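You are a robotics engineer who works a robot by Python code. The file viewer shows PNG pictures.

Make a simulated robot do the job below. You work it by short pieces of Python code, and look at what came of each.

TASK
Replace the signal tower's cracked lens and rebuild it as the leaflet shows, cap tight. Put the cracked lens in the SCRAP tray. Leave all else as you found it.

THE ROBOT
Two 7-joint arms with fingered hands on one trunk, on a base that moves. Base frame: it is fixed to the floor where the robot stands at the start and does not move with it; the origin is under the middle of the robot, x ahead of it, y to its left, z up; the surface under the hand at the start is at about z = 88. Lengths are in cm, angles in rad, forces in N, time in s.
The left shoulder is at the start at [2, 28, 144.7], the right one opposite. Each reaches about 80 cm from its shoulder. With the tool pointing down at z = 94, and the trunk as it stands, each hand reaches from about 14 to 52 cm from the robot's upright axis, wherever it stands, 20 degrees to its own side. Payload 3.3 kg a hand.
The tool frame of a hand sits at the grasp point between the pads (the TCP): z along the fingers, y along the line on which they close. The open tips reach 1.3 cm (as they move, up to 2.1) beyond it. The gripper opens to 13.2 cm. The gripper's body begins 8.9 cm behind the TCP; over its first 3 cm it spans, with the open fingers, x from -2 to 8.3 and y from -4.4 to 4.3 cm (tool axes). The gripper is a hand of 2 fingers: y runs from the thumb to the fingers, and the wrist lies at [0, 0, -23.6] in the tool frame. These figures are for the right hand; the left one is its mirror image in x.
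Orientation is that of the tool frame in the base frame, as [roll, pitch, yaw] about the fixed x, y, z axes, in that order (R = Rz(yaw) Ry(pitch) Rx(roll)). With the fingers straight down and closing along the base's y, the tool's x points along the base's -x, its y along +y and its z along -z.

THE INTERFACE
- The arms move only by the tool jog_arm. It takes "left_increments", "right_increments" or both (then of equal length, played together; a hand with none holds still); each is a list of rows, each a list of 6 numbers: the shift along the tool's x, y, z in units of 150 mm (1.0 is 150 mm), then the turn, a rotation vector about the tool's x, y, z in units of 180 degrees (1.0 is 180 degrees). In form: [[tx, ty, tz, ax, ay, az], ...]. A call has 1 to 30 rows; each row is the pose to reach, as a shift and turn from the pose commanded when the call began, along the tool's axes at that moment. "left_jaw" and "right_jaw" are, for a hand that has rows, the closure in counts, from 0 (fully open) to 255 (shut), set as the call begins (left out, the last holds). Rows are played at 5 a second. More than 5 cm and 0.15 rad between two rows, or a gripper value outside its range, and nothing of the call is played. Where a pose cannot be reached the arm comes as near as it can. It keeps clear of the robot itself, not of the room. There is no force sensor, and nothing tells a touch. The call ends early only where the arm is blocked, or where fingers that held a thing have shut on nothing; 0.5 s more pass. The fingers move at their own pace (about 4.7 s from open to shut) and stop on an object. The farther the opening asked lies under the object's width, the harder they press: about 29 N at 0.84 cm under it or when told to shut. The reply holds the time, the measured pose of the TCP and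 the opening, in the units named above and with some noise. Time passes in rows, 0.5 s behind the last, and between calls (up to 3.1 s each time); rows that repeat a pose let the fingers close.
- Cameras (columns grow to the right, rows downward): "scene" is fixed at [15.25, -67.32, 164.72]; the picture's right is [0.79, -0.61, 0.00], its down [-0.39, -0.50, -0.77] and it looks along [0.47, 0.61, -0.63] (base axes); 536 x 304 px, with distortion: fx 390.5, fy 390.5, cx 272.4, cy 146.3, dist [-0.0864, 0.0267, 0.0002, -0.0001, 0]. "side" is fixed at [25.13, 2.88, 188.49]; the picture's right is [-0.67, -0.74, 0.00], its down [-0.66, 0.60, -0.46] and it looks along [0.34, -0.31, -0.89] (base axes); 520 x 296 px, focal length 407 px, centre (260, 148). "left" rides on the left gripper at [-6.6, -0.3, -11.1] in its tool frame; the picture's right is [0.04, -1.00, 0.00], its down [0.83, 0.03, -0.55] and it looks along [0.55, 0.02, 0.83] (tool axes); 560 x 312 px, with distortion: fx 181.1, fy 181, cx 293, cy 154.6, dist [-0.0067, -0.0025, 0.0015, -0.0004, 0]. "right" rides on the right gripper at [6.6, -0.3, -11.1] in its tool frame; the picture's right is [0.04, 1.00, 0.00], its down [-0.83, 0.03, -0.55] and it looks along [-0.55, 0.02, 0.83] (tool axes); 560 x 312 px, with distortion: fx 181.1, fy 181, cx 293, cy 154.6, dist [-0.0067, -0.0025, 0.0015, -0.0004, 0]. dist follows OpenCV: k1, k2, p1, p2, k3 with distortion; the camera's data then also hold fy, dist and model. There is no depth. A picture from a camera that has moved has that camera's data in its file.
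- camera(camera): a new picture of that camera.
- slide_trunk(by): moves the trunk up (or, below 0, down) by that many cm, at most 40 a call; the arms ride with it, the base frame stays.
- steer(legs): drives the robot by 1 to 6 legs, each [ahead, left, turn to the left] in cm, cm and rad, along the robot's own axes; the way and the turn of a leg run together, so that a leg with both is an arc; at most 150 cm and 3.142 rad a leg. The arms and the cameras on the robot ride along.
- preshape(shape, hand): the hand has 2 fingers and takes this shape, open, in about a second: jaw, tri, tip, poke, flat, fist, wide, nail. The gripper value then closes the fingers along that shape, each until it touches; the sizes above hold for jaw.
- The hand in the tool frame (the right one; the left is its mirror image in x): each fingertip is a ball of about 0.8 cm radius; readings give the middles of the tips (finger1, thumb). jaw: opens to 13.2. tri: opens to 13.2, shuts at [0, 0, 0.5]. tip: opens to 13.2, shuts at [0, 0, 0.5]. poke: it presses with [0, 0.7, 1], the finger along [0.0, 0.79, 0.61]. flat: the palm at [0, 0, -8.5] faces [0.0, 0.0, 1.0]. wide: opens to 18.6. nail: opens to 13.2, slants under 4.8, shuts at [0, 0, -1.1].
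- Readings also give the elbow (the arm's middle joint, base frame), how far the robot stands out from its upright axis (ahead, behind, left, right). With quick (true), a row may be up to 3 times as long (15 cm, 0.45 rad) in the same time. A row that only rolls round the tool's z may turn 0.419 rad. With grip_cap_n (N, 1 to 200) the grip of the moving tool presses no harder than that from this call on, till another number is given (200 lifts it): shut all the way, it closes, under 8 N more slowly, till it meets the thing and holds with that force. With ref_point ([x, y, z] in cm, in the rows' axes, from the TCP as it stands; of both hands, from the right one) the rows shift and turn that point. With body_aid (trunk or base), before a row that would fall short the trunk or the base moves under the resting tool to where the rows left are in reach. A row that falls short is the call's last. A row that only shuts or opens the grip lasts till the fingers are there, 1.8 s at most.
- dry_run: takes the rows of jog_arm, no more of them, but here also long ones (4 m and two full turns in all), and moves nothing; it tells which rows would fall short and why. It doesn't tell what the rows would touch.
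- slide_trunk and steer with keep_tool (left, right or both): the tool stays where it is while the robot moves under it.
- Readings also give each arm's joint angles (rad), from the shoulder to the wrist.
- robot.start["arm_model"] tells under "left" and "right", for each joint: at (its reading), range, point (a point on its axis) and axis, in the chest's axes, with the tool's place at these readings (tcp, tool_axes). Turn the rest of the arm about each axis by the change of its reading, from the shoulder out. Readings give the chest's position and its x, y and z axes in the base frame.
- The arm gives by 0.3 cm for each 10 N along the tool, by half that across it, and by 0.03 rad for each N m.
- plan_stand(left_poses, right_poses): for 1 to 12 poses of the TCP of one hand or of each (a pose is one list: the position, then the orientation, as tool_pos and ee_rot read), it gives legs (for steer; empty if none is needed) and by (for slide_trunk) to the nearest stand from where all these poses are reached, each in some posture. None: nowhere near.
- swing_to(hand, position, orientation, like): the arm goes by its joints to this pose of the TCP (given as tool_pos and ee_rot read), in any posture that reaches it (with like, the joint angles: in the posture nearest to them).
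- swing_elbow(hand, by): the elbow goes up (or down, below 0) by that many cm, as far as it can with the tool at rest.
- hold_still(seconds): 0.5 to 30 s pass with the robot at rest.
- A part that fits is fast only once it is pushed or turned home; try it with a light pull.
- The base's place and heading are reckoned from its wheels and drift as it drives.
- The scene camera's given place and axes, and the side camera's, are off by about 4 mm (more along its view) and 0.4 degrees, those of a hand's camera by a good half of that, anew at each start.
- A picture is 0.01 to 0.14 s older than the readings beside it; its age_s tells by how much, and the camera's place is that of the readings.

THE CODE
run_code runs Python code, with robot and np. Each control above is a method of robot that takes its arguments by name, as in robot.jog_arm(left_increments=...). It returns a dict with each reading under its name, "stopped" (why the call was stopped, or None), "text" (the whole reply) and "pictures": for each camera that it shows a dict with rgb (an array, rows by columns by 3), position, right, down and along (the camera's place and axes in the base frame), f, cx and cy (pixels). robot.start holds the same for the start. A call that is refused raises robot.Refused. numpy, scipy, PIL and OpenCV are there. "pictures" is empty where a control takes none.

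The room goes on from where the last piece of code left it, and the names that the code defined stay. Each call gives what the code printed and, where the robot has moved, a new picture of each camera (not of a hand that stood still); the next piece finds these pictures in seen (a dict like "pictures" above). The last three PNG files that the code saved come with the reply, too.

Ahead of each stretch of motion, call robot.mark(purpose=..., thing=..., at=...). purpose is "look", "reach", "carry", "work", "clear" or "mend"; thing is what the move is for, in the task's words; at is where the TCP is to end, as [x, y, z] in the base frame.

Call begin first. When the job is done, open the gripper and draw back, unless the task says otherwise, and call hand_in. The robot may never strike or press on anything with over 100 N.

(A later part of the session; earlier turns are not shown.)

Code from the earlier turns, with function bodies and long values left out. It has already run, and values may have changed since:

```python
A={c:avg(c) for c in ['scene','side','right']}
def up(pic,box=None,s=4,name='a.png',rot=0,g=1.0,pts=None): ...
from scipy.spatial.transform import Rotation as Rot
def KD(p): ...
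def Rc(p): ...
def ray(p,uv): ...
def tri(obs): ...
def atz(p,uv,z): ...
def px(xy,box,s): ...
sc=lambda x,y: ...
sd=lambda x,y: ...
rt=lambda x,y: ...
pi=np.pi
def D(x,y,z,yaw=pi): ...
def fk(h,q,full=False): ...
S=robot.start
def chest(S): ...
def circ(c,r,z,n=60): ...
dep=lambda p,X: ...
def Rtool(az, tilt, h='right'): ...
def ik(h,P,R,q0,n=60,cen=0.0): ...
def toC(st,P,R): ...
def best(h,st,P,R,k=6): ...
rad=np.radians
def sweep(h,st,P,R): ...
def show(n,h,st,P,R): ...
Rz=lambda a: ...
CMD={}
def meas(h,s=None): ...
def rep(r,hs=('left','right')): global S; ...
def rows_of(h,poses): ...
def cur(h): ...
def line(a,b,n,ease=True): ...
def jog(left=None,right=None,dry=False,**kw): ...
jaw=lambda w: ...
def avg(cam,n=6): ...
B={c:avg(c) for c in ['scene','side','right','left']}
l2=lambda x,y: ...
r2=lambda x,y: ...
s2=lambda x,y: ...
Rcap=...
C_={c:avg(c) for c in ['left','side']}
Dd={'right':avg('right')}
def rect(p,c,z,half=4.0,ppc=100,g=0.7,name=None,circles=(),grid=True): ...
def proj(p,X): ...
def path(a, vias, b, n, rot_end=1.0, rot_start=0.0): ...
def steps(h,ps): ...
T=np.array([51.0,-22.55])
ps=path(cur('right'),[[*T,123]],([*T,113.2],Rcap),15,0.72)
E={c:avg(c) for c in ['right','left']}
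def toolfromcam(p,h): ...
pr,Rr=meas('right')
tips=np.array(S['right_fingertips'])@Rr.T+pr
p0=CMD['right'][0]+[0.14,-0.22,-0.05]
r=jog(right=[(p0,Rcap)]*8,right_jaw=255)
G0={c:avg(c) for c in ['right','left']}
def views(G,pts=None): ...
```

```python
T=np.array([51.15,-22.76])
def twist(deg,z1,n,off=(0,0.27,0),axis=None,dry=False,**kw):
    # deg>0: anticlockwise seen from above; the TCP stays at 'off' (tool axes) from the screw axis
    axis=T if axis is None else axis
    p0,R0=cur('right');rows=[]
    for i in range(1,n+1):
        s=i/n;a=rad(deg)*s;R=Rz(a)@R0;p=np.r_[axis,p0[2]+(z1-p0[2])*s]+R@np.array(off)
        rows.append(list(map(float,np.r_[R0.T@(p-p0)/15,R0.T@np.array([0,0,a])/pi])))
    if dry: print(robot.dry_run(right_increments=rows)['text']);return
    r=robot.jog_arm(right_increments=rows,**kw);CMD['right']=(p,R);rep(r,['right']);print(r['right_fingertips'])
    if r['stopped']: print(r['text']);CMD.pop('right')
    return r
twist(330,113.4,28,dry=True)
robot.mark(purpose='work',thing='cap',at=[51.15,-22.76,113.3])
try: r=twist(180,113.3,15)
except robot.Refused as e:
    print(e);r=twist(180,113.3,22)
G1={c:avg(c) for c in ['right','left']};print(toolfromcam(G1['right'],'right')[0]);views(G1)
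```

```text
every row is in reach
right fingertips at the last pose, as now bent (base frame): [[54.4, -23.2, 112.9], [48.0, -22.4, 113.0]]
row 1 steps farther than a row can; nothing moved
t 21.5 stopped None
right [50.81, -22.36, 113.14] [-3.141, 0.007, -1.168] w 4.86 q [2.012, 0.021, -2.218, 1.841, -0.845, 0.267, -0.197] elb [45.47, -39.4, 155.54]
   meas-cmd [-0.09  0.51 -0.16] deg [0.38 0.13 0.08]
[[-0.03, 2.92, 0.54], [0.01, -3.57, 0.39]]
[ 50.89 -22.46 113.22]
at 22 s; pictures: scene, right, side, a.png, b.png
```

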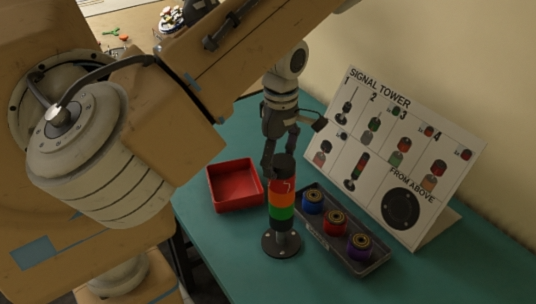

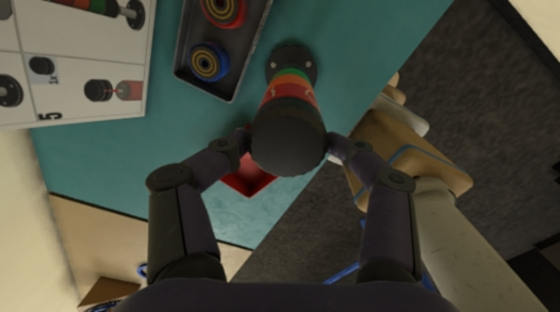

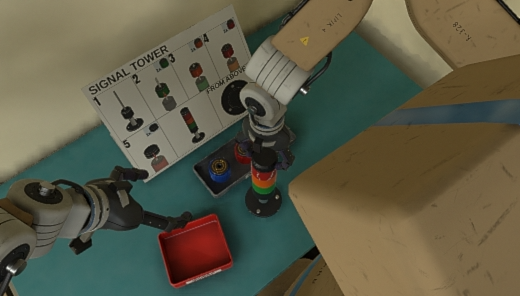

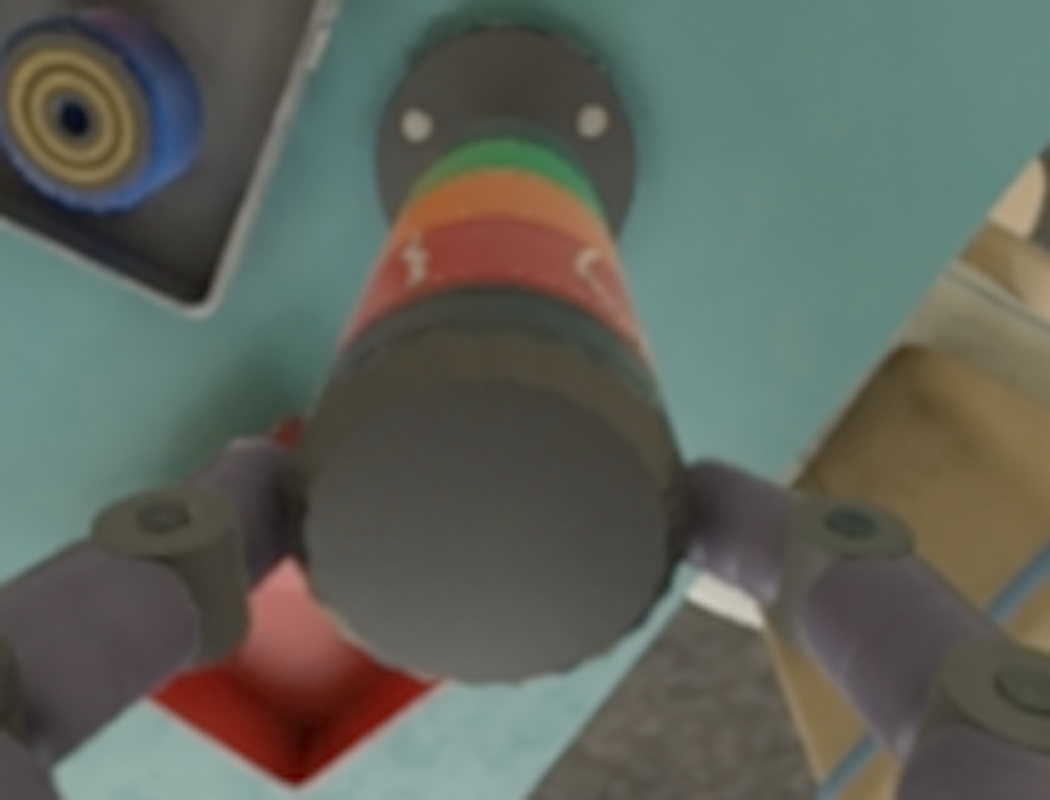

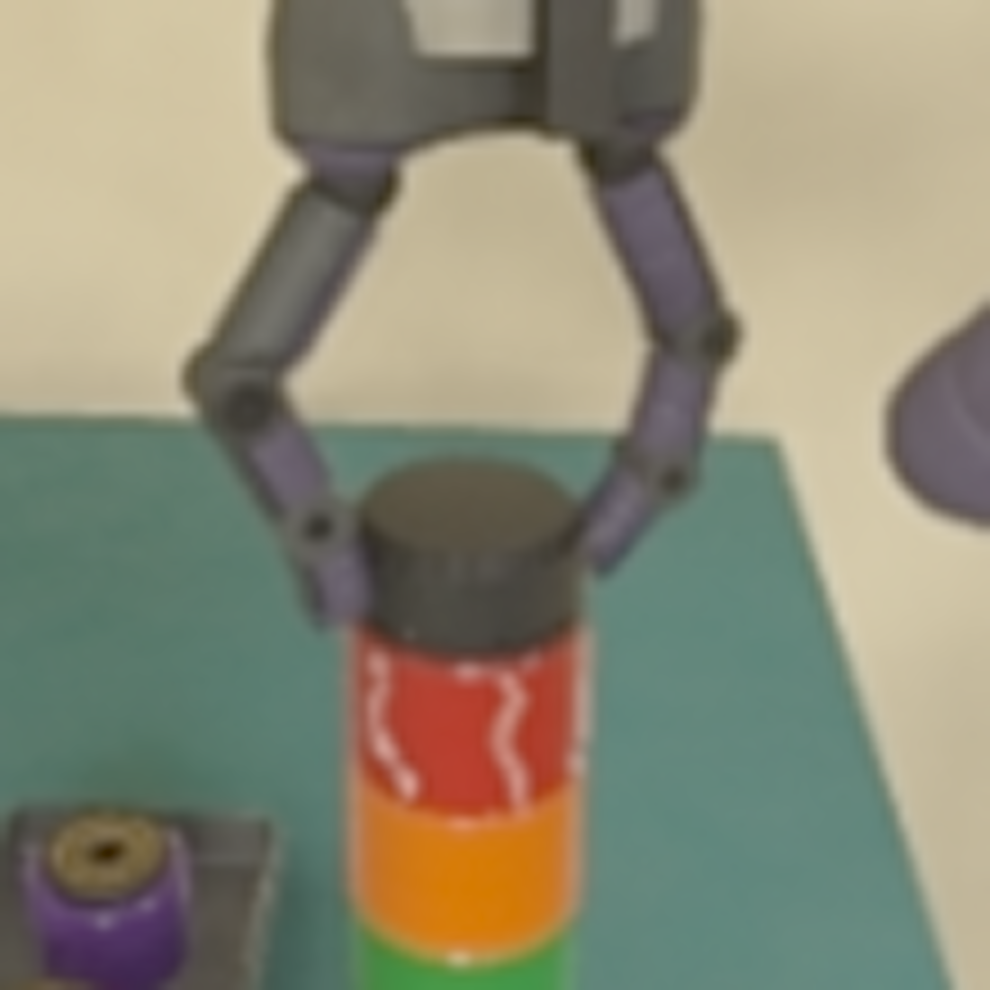

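```python
T=np.array([51.16,-22.56])
robot.mark(purpose='work',thing='cap',at=[51.16,-22.56,113.6])
r=twist(152,113.65,19,off=(-0.25,0.22,0))
G2={c:avg(c) for c in ['right','left']};print(toolfromcam(G2['right'],'right')[0]);views(G2)
```

```text
t 25.7 stopped None
right [51.32, -22.87, 113.22] [3.14, 0.005, 1.484] w 4.81 q [2.063, -0.028, -2.299, 1.827, -0.757, 0.305, -2.827] elb [44.72, -38.12, 156.71]
   meas-cmd [-0.04 -0.04 -0.43] deg [-0.29 -0.07  0.03]
[[0.01, 2.75, 0.5], [0.01, -3.57, 0.39]]
[ 51.39 -22.8  113.32]
at 26 s; pictures: scene, right, side, a.png, b.png
```

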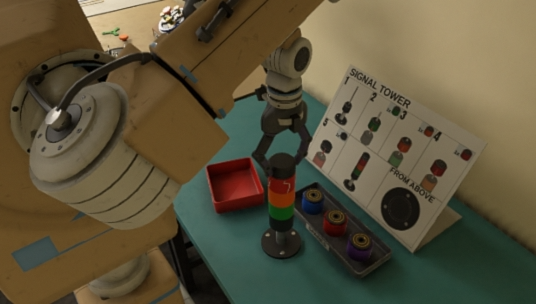

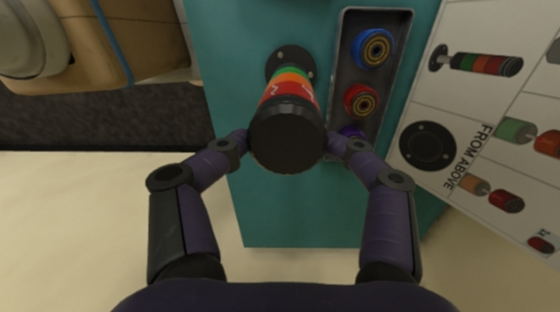

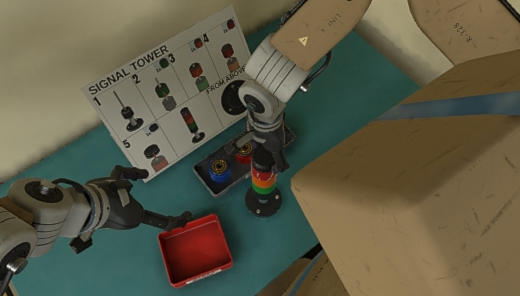

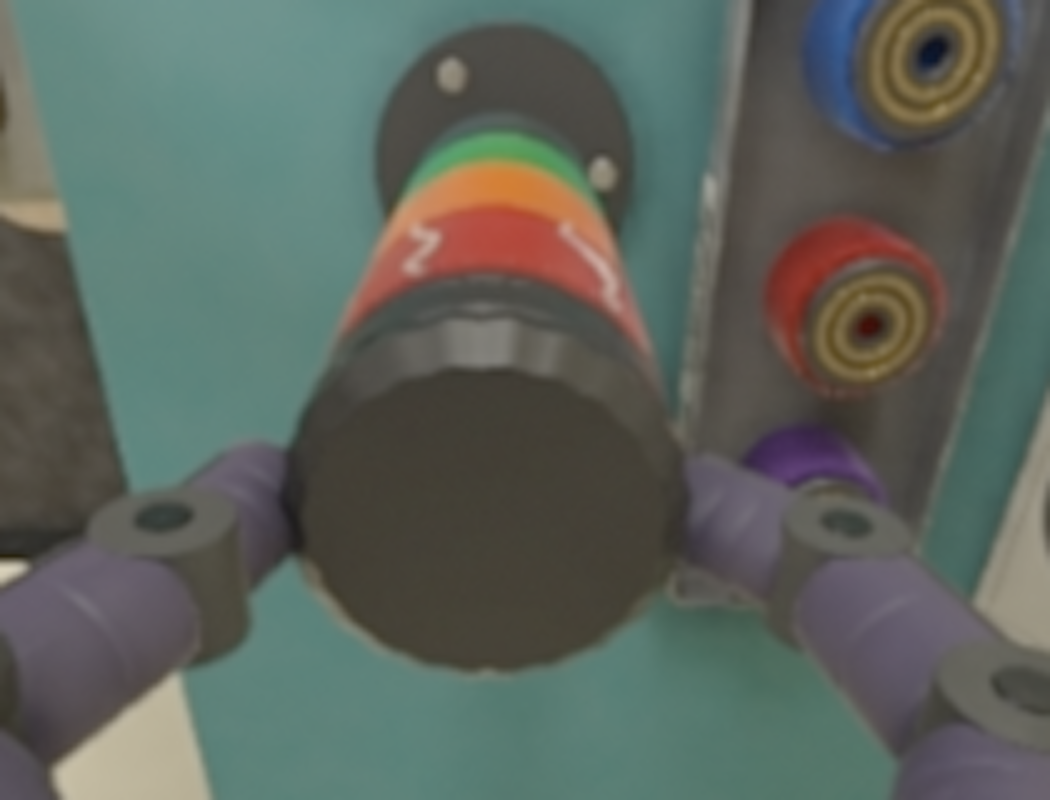

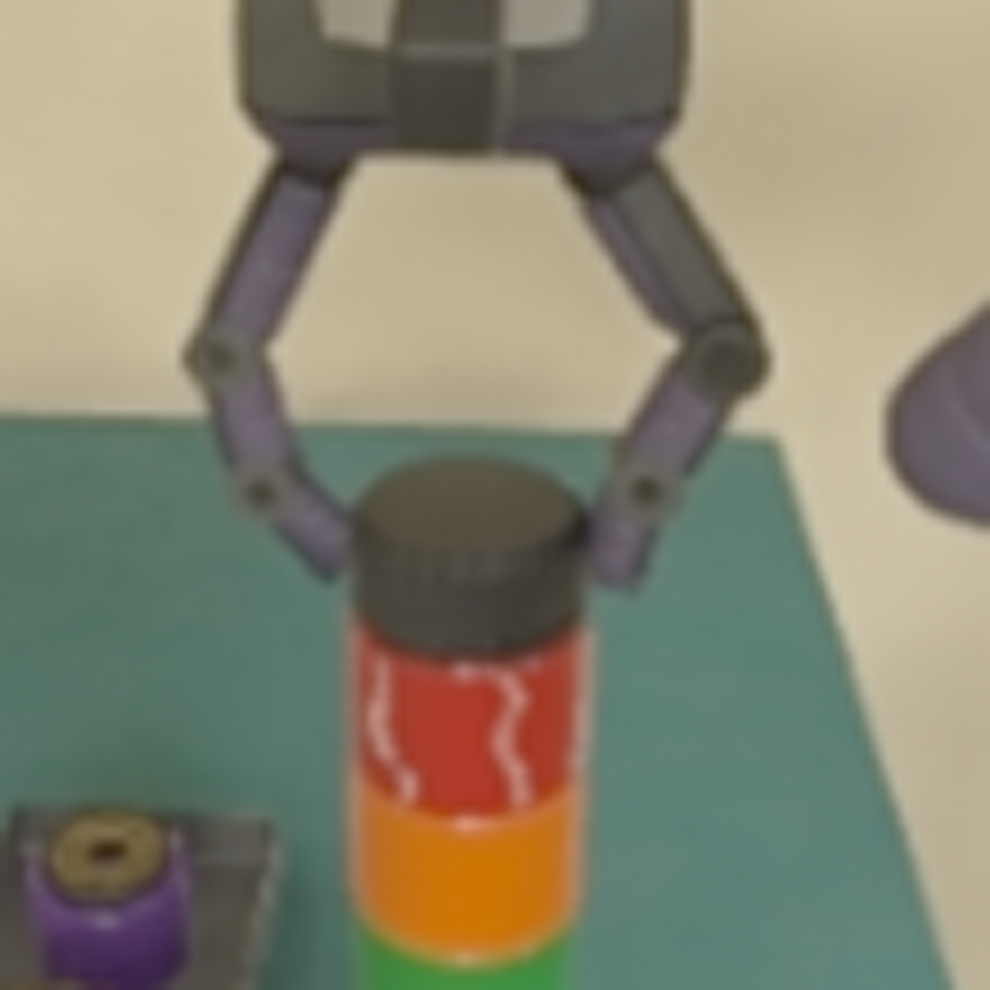

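```python
p0,R0=cur('right')
robot.mark(purpose='work',thing='cap',at=list(map(float,p0+[0,0,0.4])))
r=jog(right=[(p0+[0,0,0.2],R0),(p0+[0,0,0.4],R0)]);print(r['right_fingertips'])
G3={c:avg(c) for c in ['right','left']};print(toolfromcam(G3['right'],'right')[0]);views(G3)
```

```text
t 26.3 stopped None
right [51.47, -22.96, 113.41] [3.14, 0.005, 1.484] w 4.77 q [2.066, -0.024, -2.297, 1.834, -0.757, 0.305, -2.826] elb [44.85, -38.43, 156.96]
   meas-cmd [ 0.11 -0.13 -0.64] deg [-0.29 -0.07  0.03]
[[0.01, 2.75, 0.5], [0.01, -3.57, 0.39]]
[ 51.37 -22.85 113.47]
at 26 s; pictures: scene, side, a.png, b.png
```

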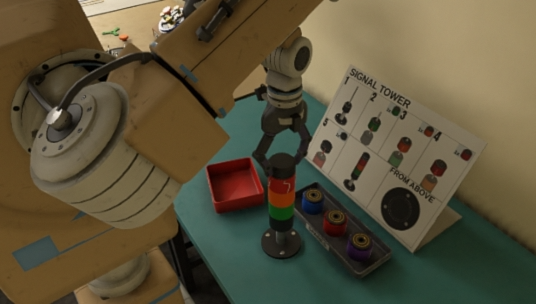

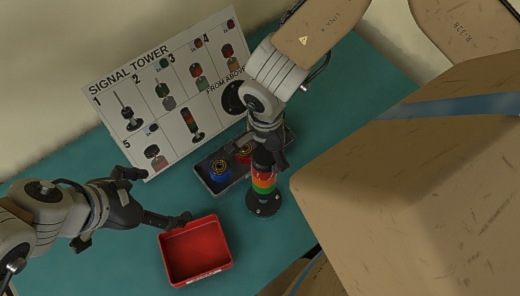

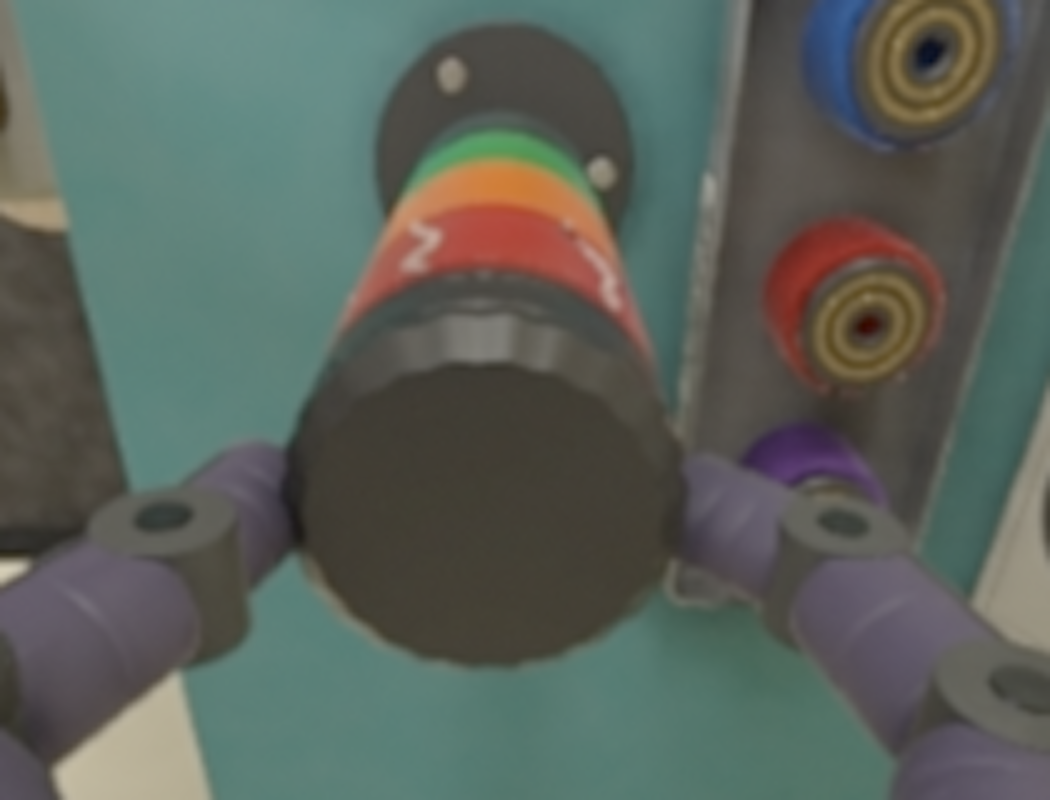

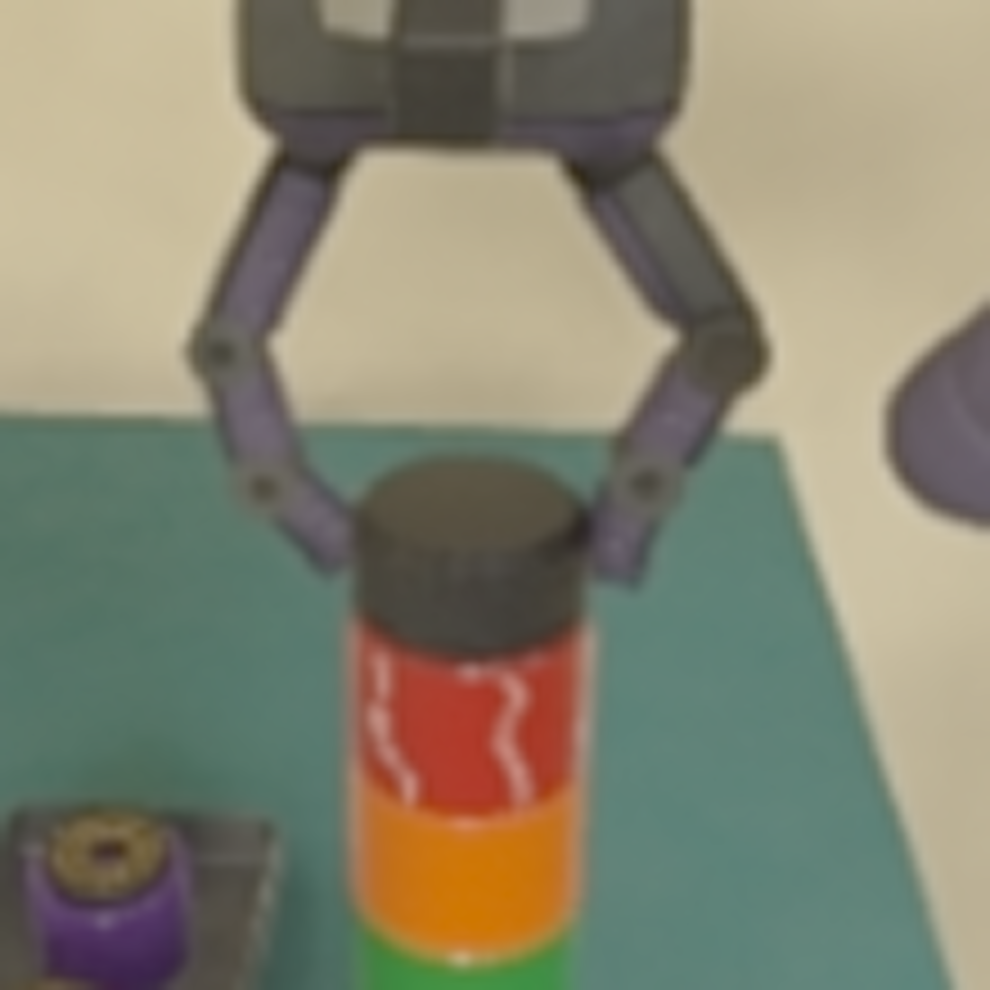

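```python
def rewind(deg,z1,off=(-0.05,0.28,0),w=7.6):
    p0,R0=cur('right');R1=Rz(rad(deg))@R0;p1=np.r_[T,z1]+R1@np.array(off);d=R0.T@(p1-p0)/15
    dz=R0.T@np.array([0,0,z1-p0[2]])/15
    rows=[np.r_[dz,0,0,0],np.r_[dz,0,0,0],np.r_[(d+dz)/2,0,0,0],np.r_[d,0,0,0]]
    n=int(np.ceil(abs(rad(deg))/0.36))+1;w_=np.r_[0.5,np.ones(n-2),0.5];ss=np.cumsum(w_)/w_.sum()
    rows+=[np.r_[d,0,0,-rad(deg)*s/pi] for s in ss]
    r=robot.jog_arm(right_increments=[list(map(float,x)) for x in rows],right_jaw=jaw(w));CMD['right']=(p1,R1);rep(r,['right'])
    if r['stopped']: print(r['text']);CMD.pop('right')
    return r
robot.mark(purpose='reach',thing='cap',at=[51.16,-22.56,113.25])
r=rewind(-322,113.25)
if not r['stopped']:
    print(toolfromcam(robot.camera(camera='right')['pictures']['right'],'right')[0],CMD['right'][0])
    r=jog(right=[CMD['right']],right_jaw=255);print(r['right_fingertips'])
    G4={c:avg(c) for c in ['right','left']};print(toolfromcam(G4['right'],'right')[0]);views(G4)
```

```text
t 30.8 stopped None
right [51.47, -22.49, 113.29] [-3.14, 0.001, 2.145] w 7.57 q [1.773, 0.115, -1.878, 1.742, -1.26, 0.148, 2.615] elb [47.3, -41.69, 149.54]
   meas-cmd [ 0.05 -0.04  0.04] deg [-0.1   0.05 -0.1 ]
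[ 51.41 -22.52 113.38] [ 51.42 -22.45 113.25]
t 32.7 stopped None
right [51.42, -22.48, 113.25] [-3.138, 0.003, 2.151] w 4.88 q [1.773, 0.115, -1.878, 1.744, -1.26, 0.148, 2.609] elb [47.3, -41.69, 149.54]
   meas-cmd [-0.   -0.03  0.  ] deg [-0.26  0.08  0.24]
[[-0.01, 3.02, 0.53], [0.04, -3.5, 0.41]]
[ 51.33 -22.63 113.31]
at 33 s; pictures: scene, right, side, a.png, b.png
```

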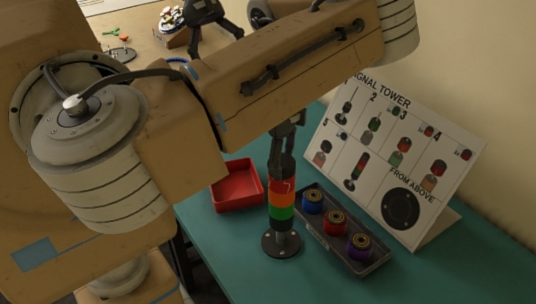

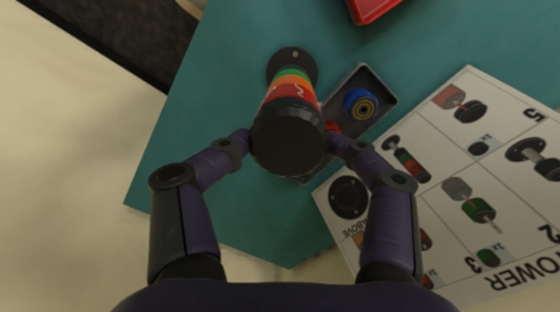

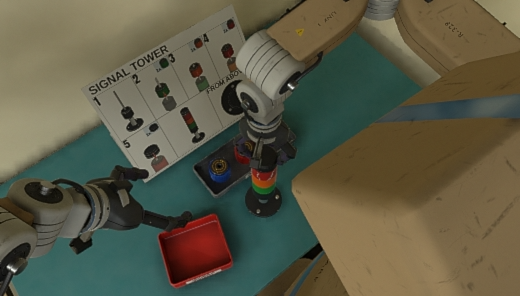

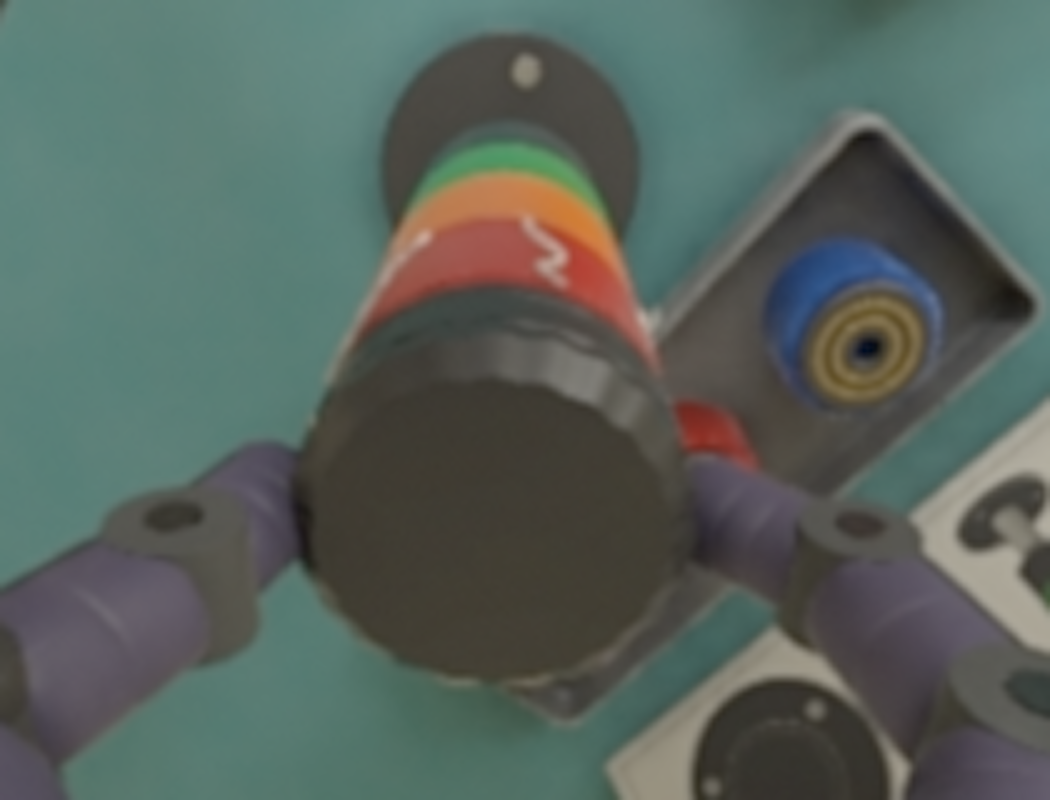

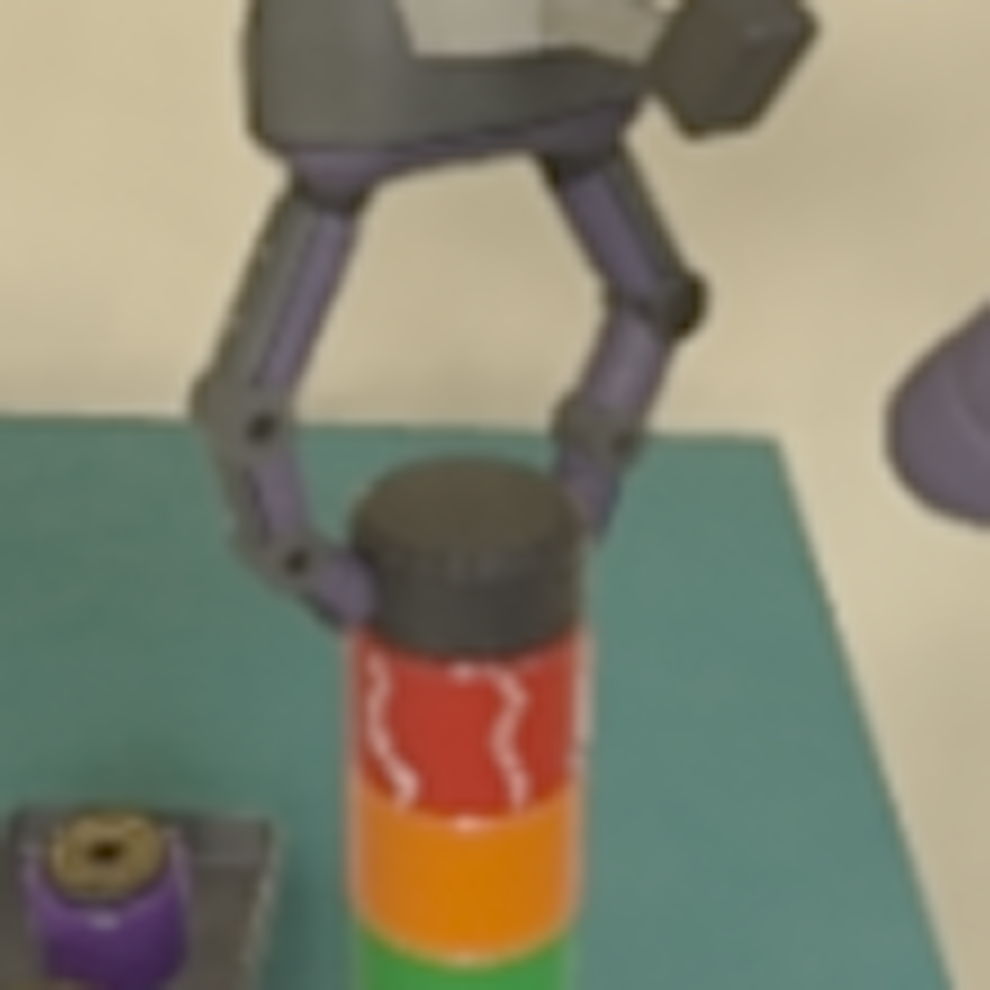

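```python
robot.mark(purpose='work',thing='cap',at=[51.16,-22.56,113.8])
r=twist(160,113.8,20,off=(-0.12,0.26,0))
G5={c:avg(c) for c in ['right','left']};print(toolfromcam(G5['right'],'right')[0]);views(G5)
```

```text
t 37.1 stopped None
right [50.79, -22.41, 113.38] [3.139, 0.004, -1.342] w 4.83 q [2.019, 0.014, -2.215, 1.834, -0.848, 0.279, -0.023] elb [45.31, -39.32, 155.62]
   meas-cmd [-0.09  0.09 -0.42] deg [0.19 0.2  0.11]
[[-0.01, 3.02, 0.53], [0.04, -3.42, 0.36]]
[ 50.98 -22.49 113.48]
at 37 s; pictures: scene, right, side, a.png, b.png
```

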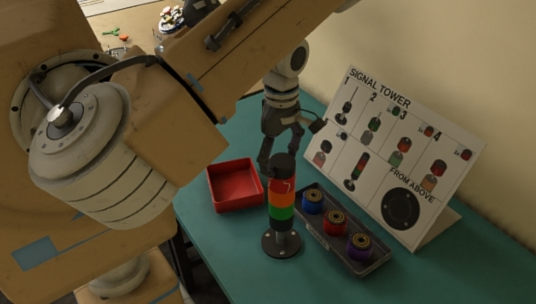

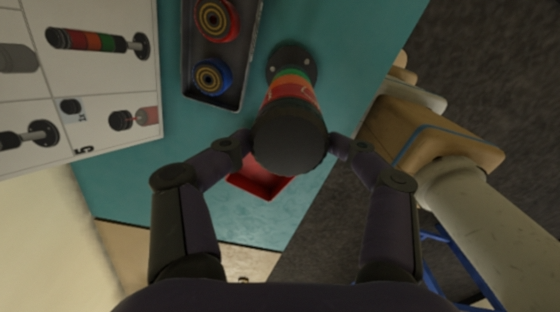

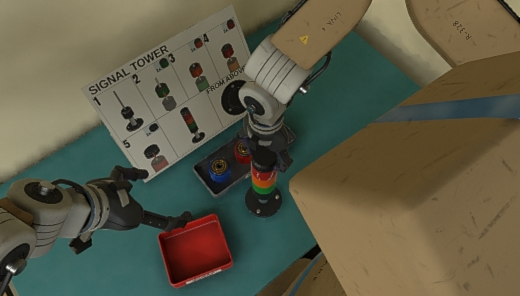

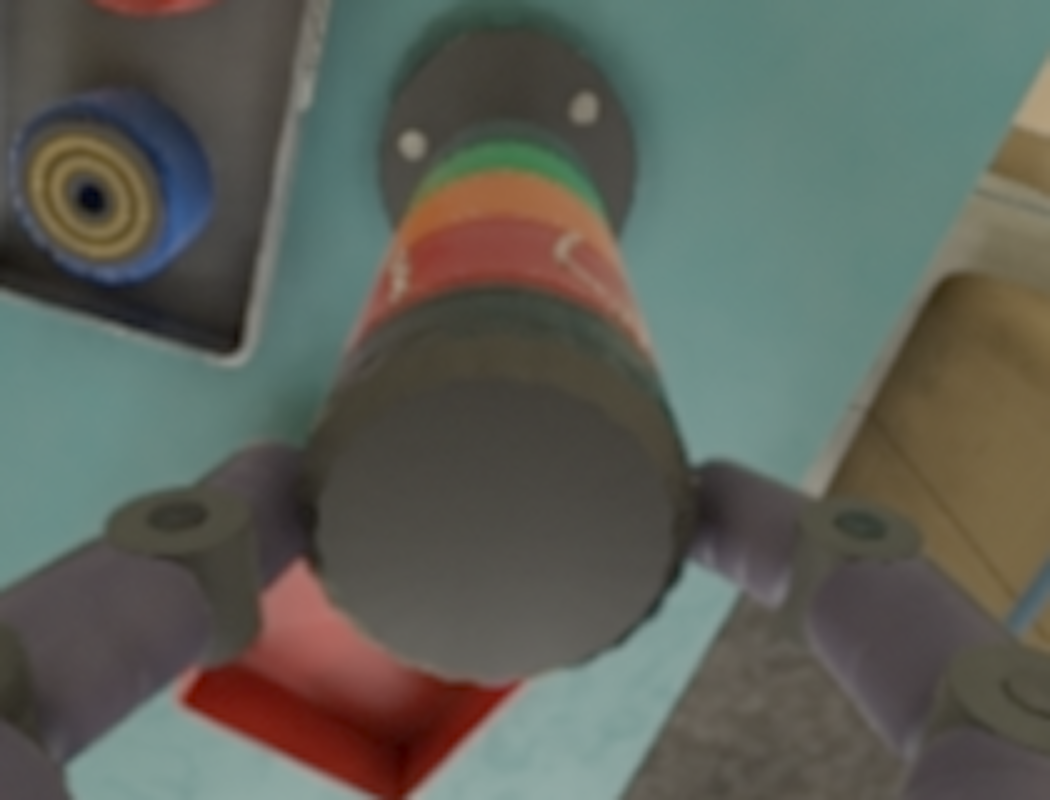

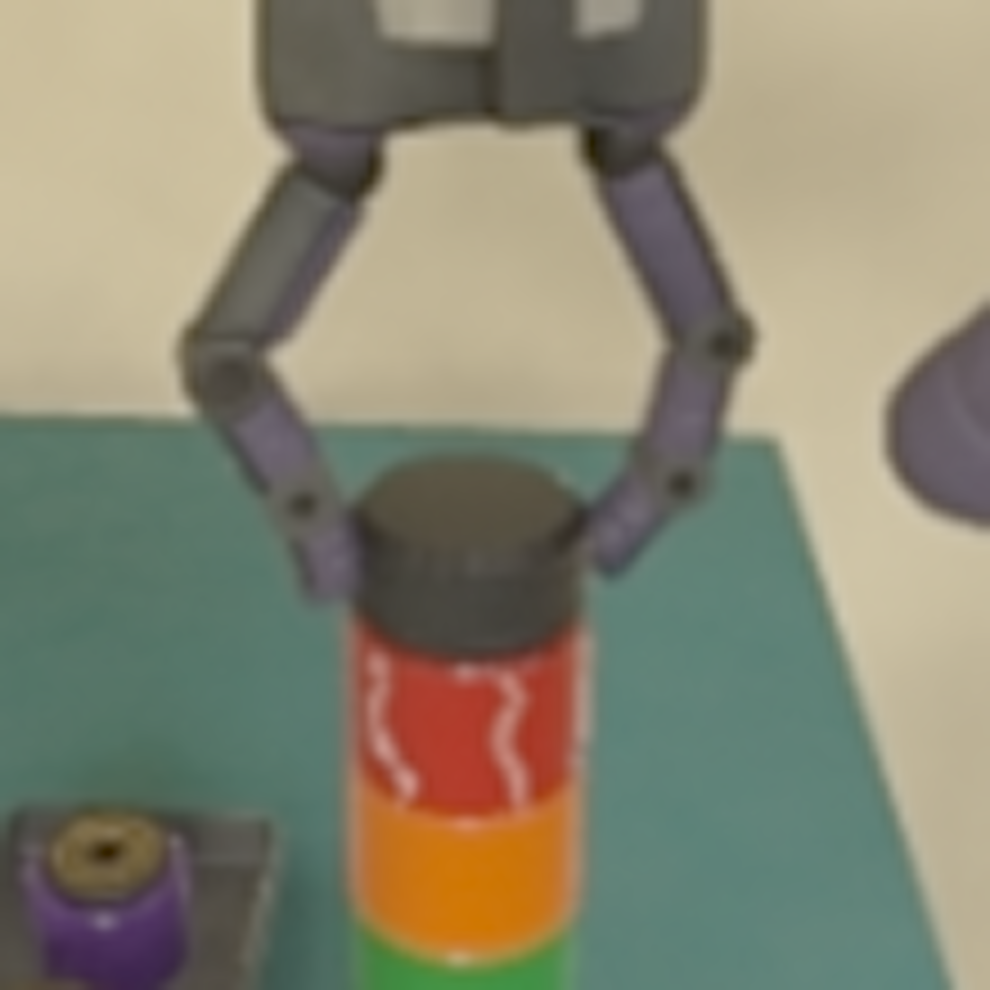

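```python
robot.mark(purpose='work',thing='cap',at=[51.16,-22.56,113.9])
r=twist(162,113.9,20,off=(-0.12,0.26,0))
G6={c:avg(c) for c in ['right','left']};print(toolfromcam(G6['right'],'right')[0]);views(G6)
def captop(G):
    im=G['left']['rgb'];pr=im[130:150,275:282,1].mean(1);a,b=pr[1:4].mean(),pr[-1]
    return pr.round(0)[4:14]
for g in (G0,G1,G2,G4,G5,G6): print(captop(g))
```

```text
t 41.4 stopped None
right [51.42, -22.77, 113.59] [3.141, 0.001, 1.485] w 4.74 q [2.087, -0.042, -2.325, 1.834, -0.714, 0.321, -2.813] elb [44.42, -37.8, 157.28]
   meas-cmd [ 0.01 -0.07 -0.31] deg [-0.06 -0.03  0.08]
[[-0.01, 3.02, 0.53], [0.0, -3.49, 0.39]]
[ 51.36 -22.69 113.53]
[ 40.  41.  42.  44.  54.  69.  73.  72.  90. 122.]
[ 42.  43.  44.  46.  52.  65.  75.  76.  96. 130.]
[ 39.  40.  41.  42.  46.  59.  70.  71.  88. 120.]
[ 37.  38.  39.  41.  45.  60.  72.  73.  90. 119.]
[ 39.  40.  41.  42.  45.  57.  69.  72.  91. 123.]
[ 39.  40.  42.  43.  45.  54.  66.  70.  90. 124.]
at 41 s; pictures: scene, right, side, a.png, b.png
```

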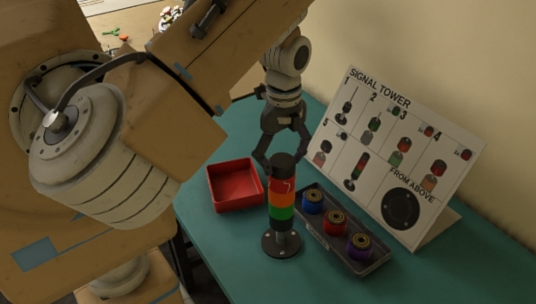

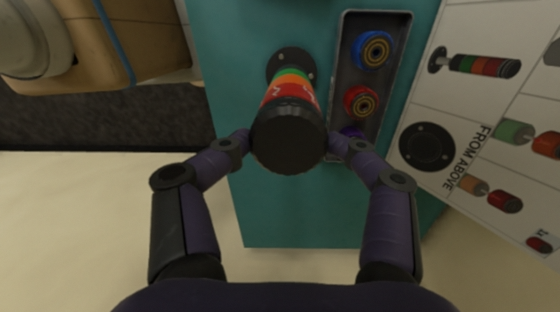

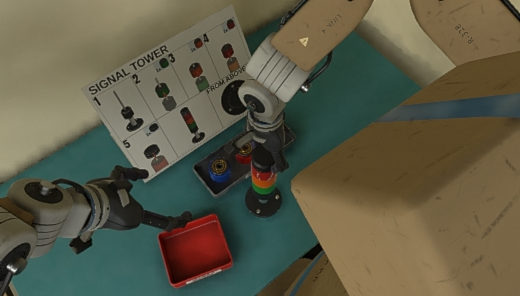

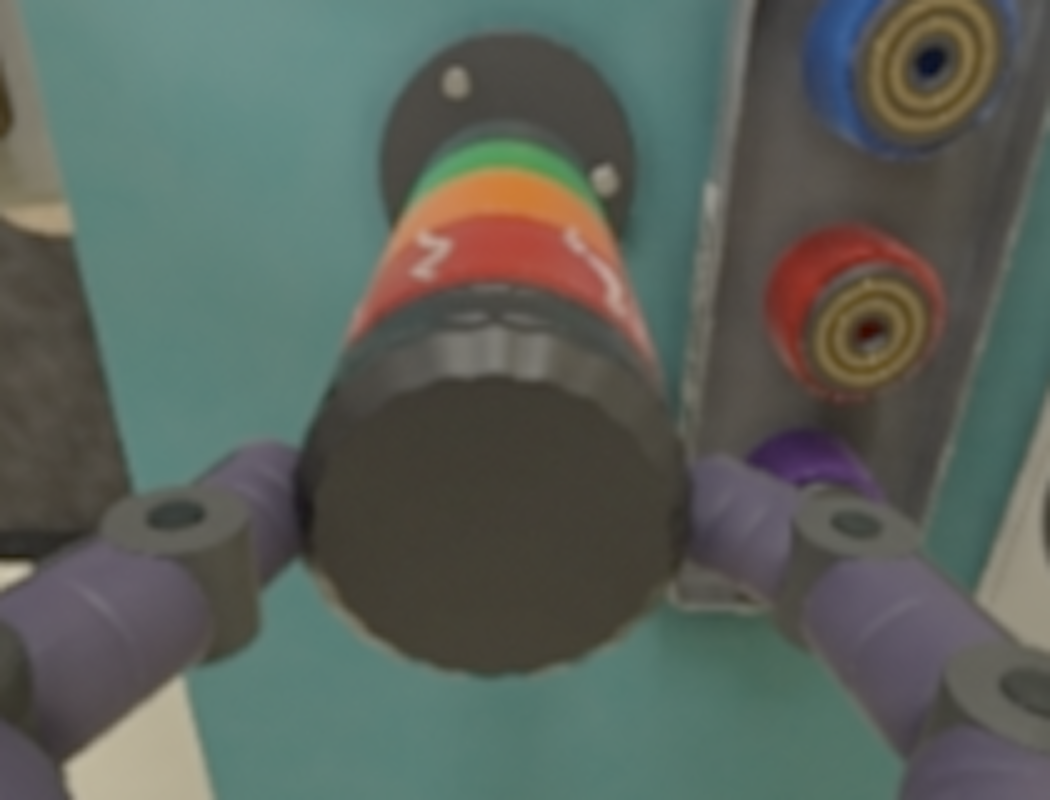

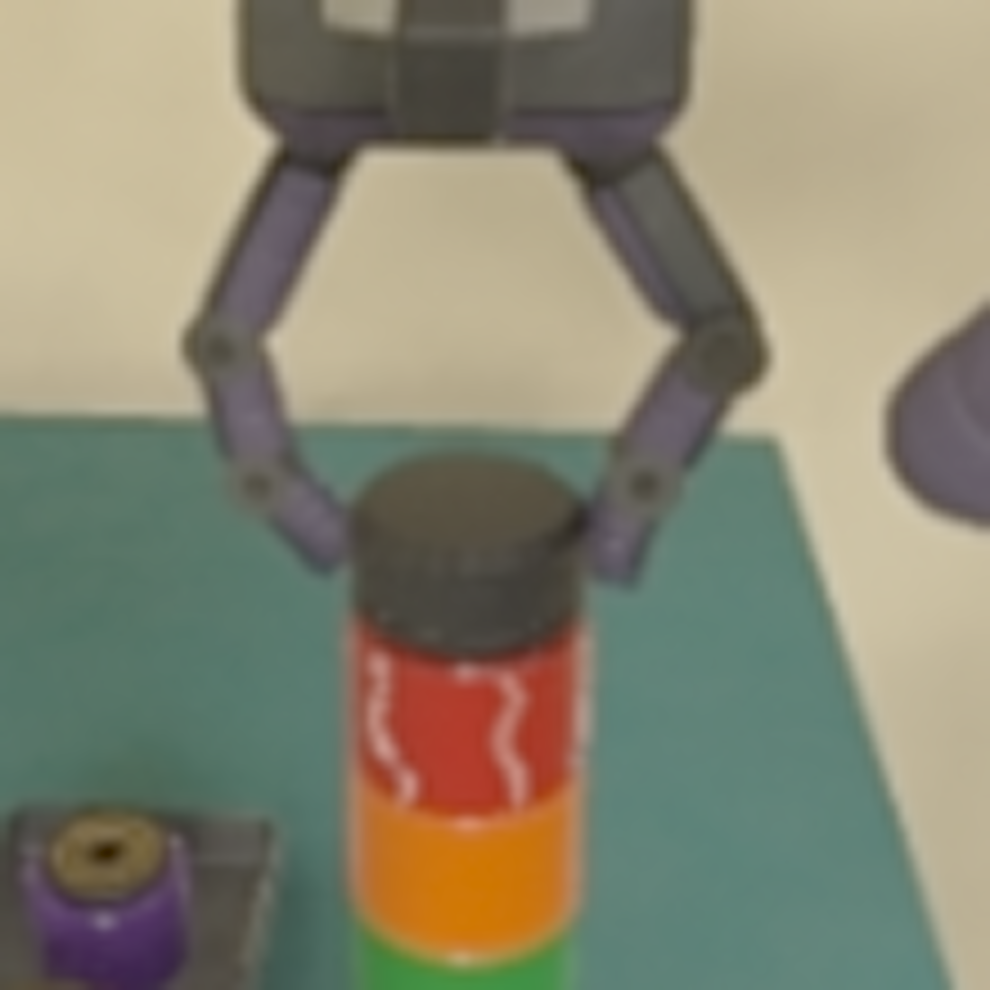

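```python
def twist(deg,z1,n,off=(-0.1,0.27,0),dry=False,zearly=None,**kw):
    p0,R0=cur('right');rows=[];w_=np.r_[0.5,np.ones(n-2),0.5] if n>2 else np.ones(n);ss=np.cumsum(w_)/w_.sum()
    za=p0[2] if zearly is None else zearly
    for s in ss:
        a=rad(deg)*s;R=Rz(a)@R0;p=np.r_[T,za+(z1-za)*s]+R@np.array(off)
        rows.append(list(map(float,np.r_[R0.T@(p-p0)/15,R0.T@np.array([0,0,a])/pi])))
    if dry: print(robot.dry_run(right_increments=rows)['text']);return
    r=robot.jog_arm(right_increments=rows,**kw);CMD['right']=(p,R);rep(r,['right']);print(r['right_fingertips'])
    if r['stopped']: print(r['text']);CMD.pop('right')
    return r
robot.mark(purpose='reach',thing='cap',at=[51.16,-22.56,113.35])
r=rewind(-330,113.35)
if not r['stopped']:
    r=jog(right=[CMD['right']],right_jaw=255);print(r['right_fingertips'])
    if 4.5<r['right_width']<5.3:
        robot.mark(purpose='work',thing='cap',at=[51.16,-22.56,113.9])
        try: r=twist(165,113.9,13,zearly=113.6)
        except robot.Refused as e:
            print(e);r=twist(165,113.9,21,zearly=113.6)
G7={c:avg(c) for c in ['right','left']};print(toolfromcam(G7['right'],'right')[0]);views(G7)
```

```text
t 45.9 stopped None
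right [51.44, -22.48, 113.35] [-3.136, -0.002, 2.002] w 7.7 q [1.782, 0.113, -1.894, 1.742, -1.241, 0.161, 2.759] elb [47.05, -41.59, 150.24]
   meas-cmd [0.01 0.01 0.  ] deg [-0.03  0.34 -0.29]
t 47.7 stopped None
right [51.34, -22.53, 113.21] [-3.137, -0.001, 2.008] w 4.84 q [1.782, 0.112, -1.895, 1.744, -1.241, 0.159, 2.754] elb [47.05, -41.59, 150.24]
   meas-cmd [-0.09 -0.04 -0.14] deg [-0.06  0.26  0.05]
[[-0.01, 2.94, 0.53], [-0.01, -3.5, 0.37]]
t 50.7 stopped None
right [50.85, -22.36, 113.36] [3.14, -0.005, -1.388] w 4.75 q [2.046, -0.01, -2.244, 1.841, -0.813, 0.293, 0.047] elb [44.94, -38.54, 156.36]
   meas-cmd [-0.03  0.15 -0.54] deg [-0.3   0.04  0.47]
[[-0.01, 2.94, 0.53], [-0.02, -3.42, 0.42]]
[ 51.02 -22.53 113.48]
at 51 s; pictures: scene, right, side, a.png, b.png
```

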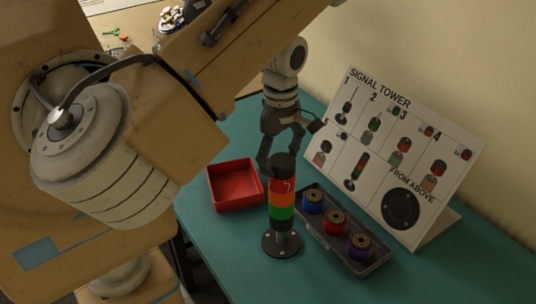

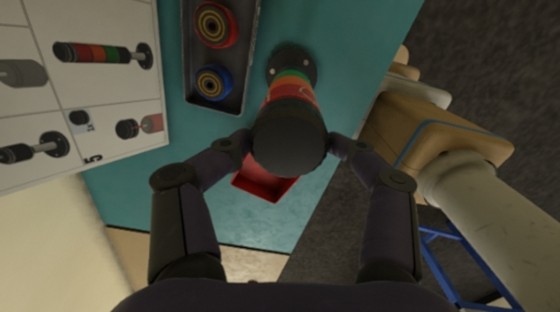

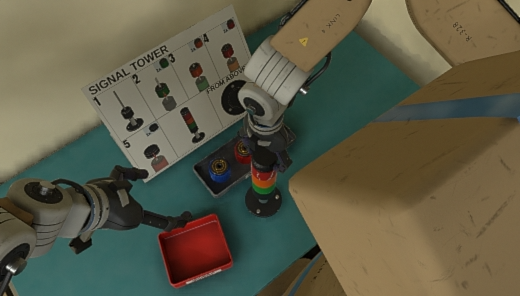

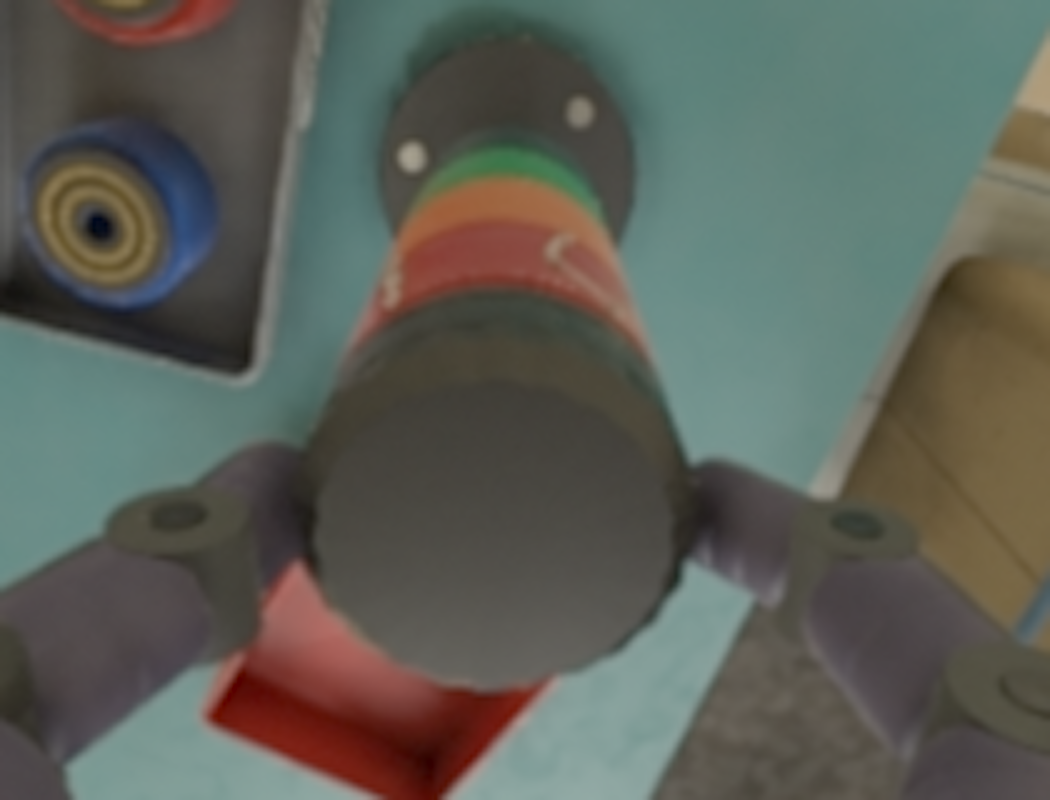

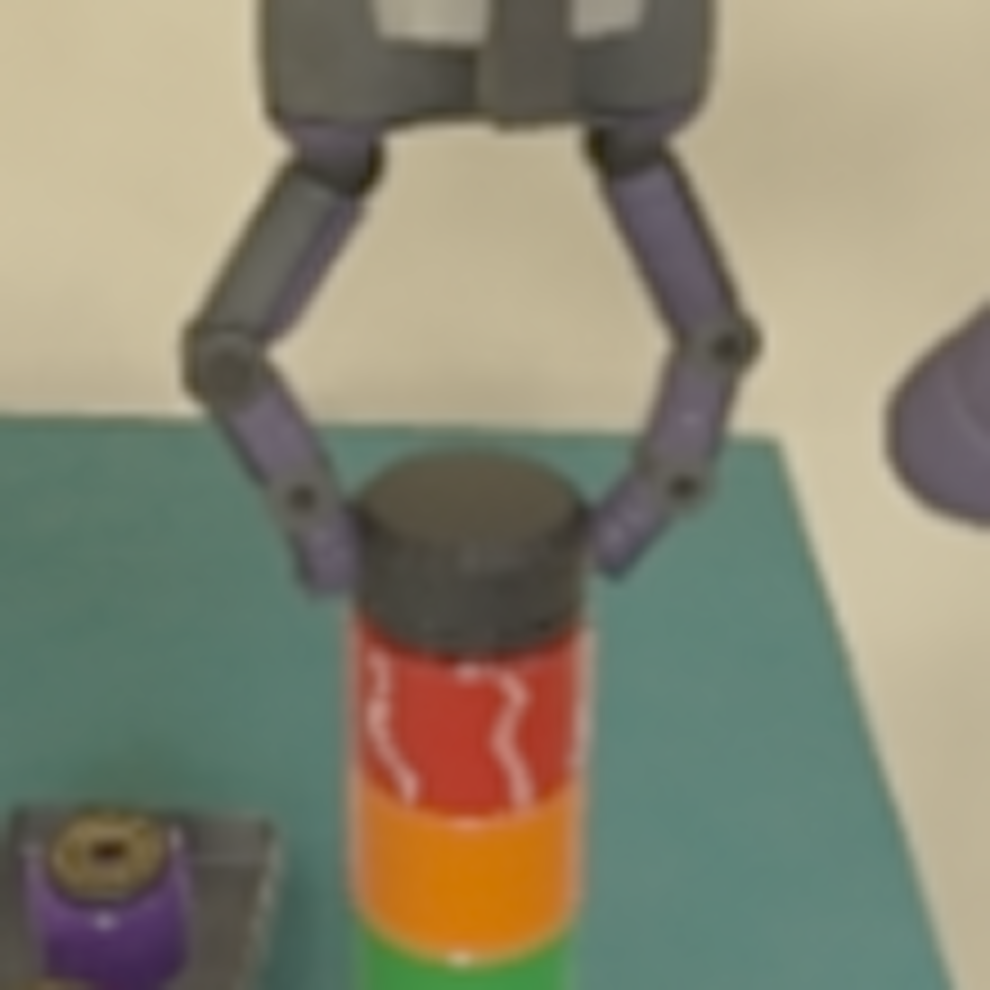

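```python
robot.mark(purpose='work',thing='cap',at=[51.16,-22.56,114.0])
r=twist(165,114.0,12)
G8={c:avg(c) for c in ['right','left']};print(toolfromcam(G8['right'],'right')[0]);views(G8)
def captop(G):
    # sub-pixel row of the cap's far top edge, against the red/orange border, in the left camera
    im=G['left']['rgb'];pr=(im[:,275:282,1]-im[:,275:282,0]).mean(1)
    a=pr[132:135].mean();b=(im[138:141,295:300,1]-im[138:141,295:300,0]).mean()
    g=im[:,275:282,2].mean(1);a=g[133:136].mean();b=im[137:140,295:300,2].mean()
    top=135.5+np.sum(np.clip((b-g[136:141])/(b-a),0,1))
    rr=im[:,274:282,0].mean(1);a=rr[77:80].mean();b=rr[87:90].mean();e=79.5+np.sum(np.clip((b-rr[80:87])/(b-a),0,1))
    return round(top,2),round(top-e,2)
for g in (E,G0,G1,G2,G4,G5,G6,G7,G8): print(captop(g))
```

```text
t 53.4 stopped None
right [51.43, -22.75, 113.51] [-3.137, 0.002, 1.489] w 4.75 q [2.087, -0.038, -2.32, 1.833, -0.721, 0.323, -2.819] elb [44.39, -37.62, 157.33]
   meas-cmd [ 0.01 -0.07 -0.49] deg [-0.09  0.27  0.31]
[[-0.01, 2.94, 0.53], [0.04, -3.51, 0.36]]
[ 51.41 -22.72 113.56]
(np.float64(138.46), np.float64(55.82))
(np.float64(138.17), np.float64(55.54))
(np.float64(138.33), np.float64(55.56))
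(np.float64(137.98), np.float64(55.41))
(np.float64(138.53), np.float64(55.91))
(np.float64(138.78), np.float64(56.06))
(np.float64(138.42), np.float64(55.74))
(np.float64(139.11), np.float64(56.37))
(np.float64(138.86), np.float64(56.14))
at 53 s; pictures: scene, right, side, a.png, b.png
```

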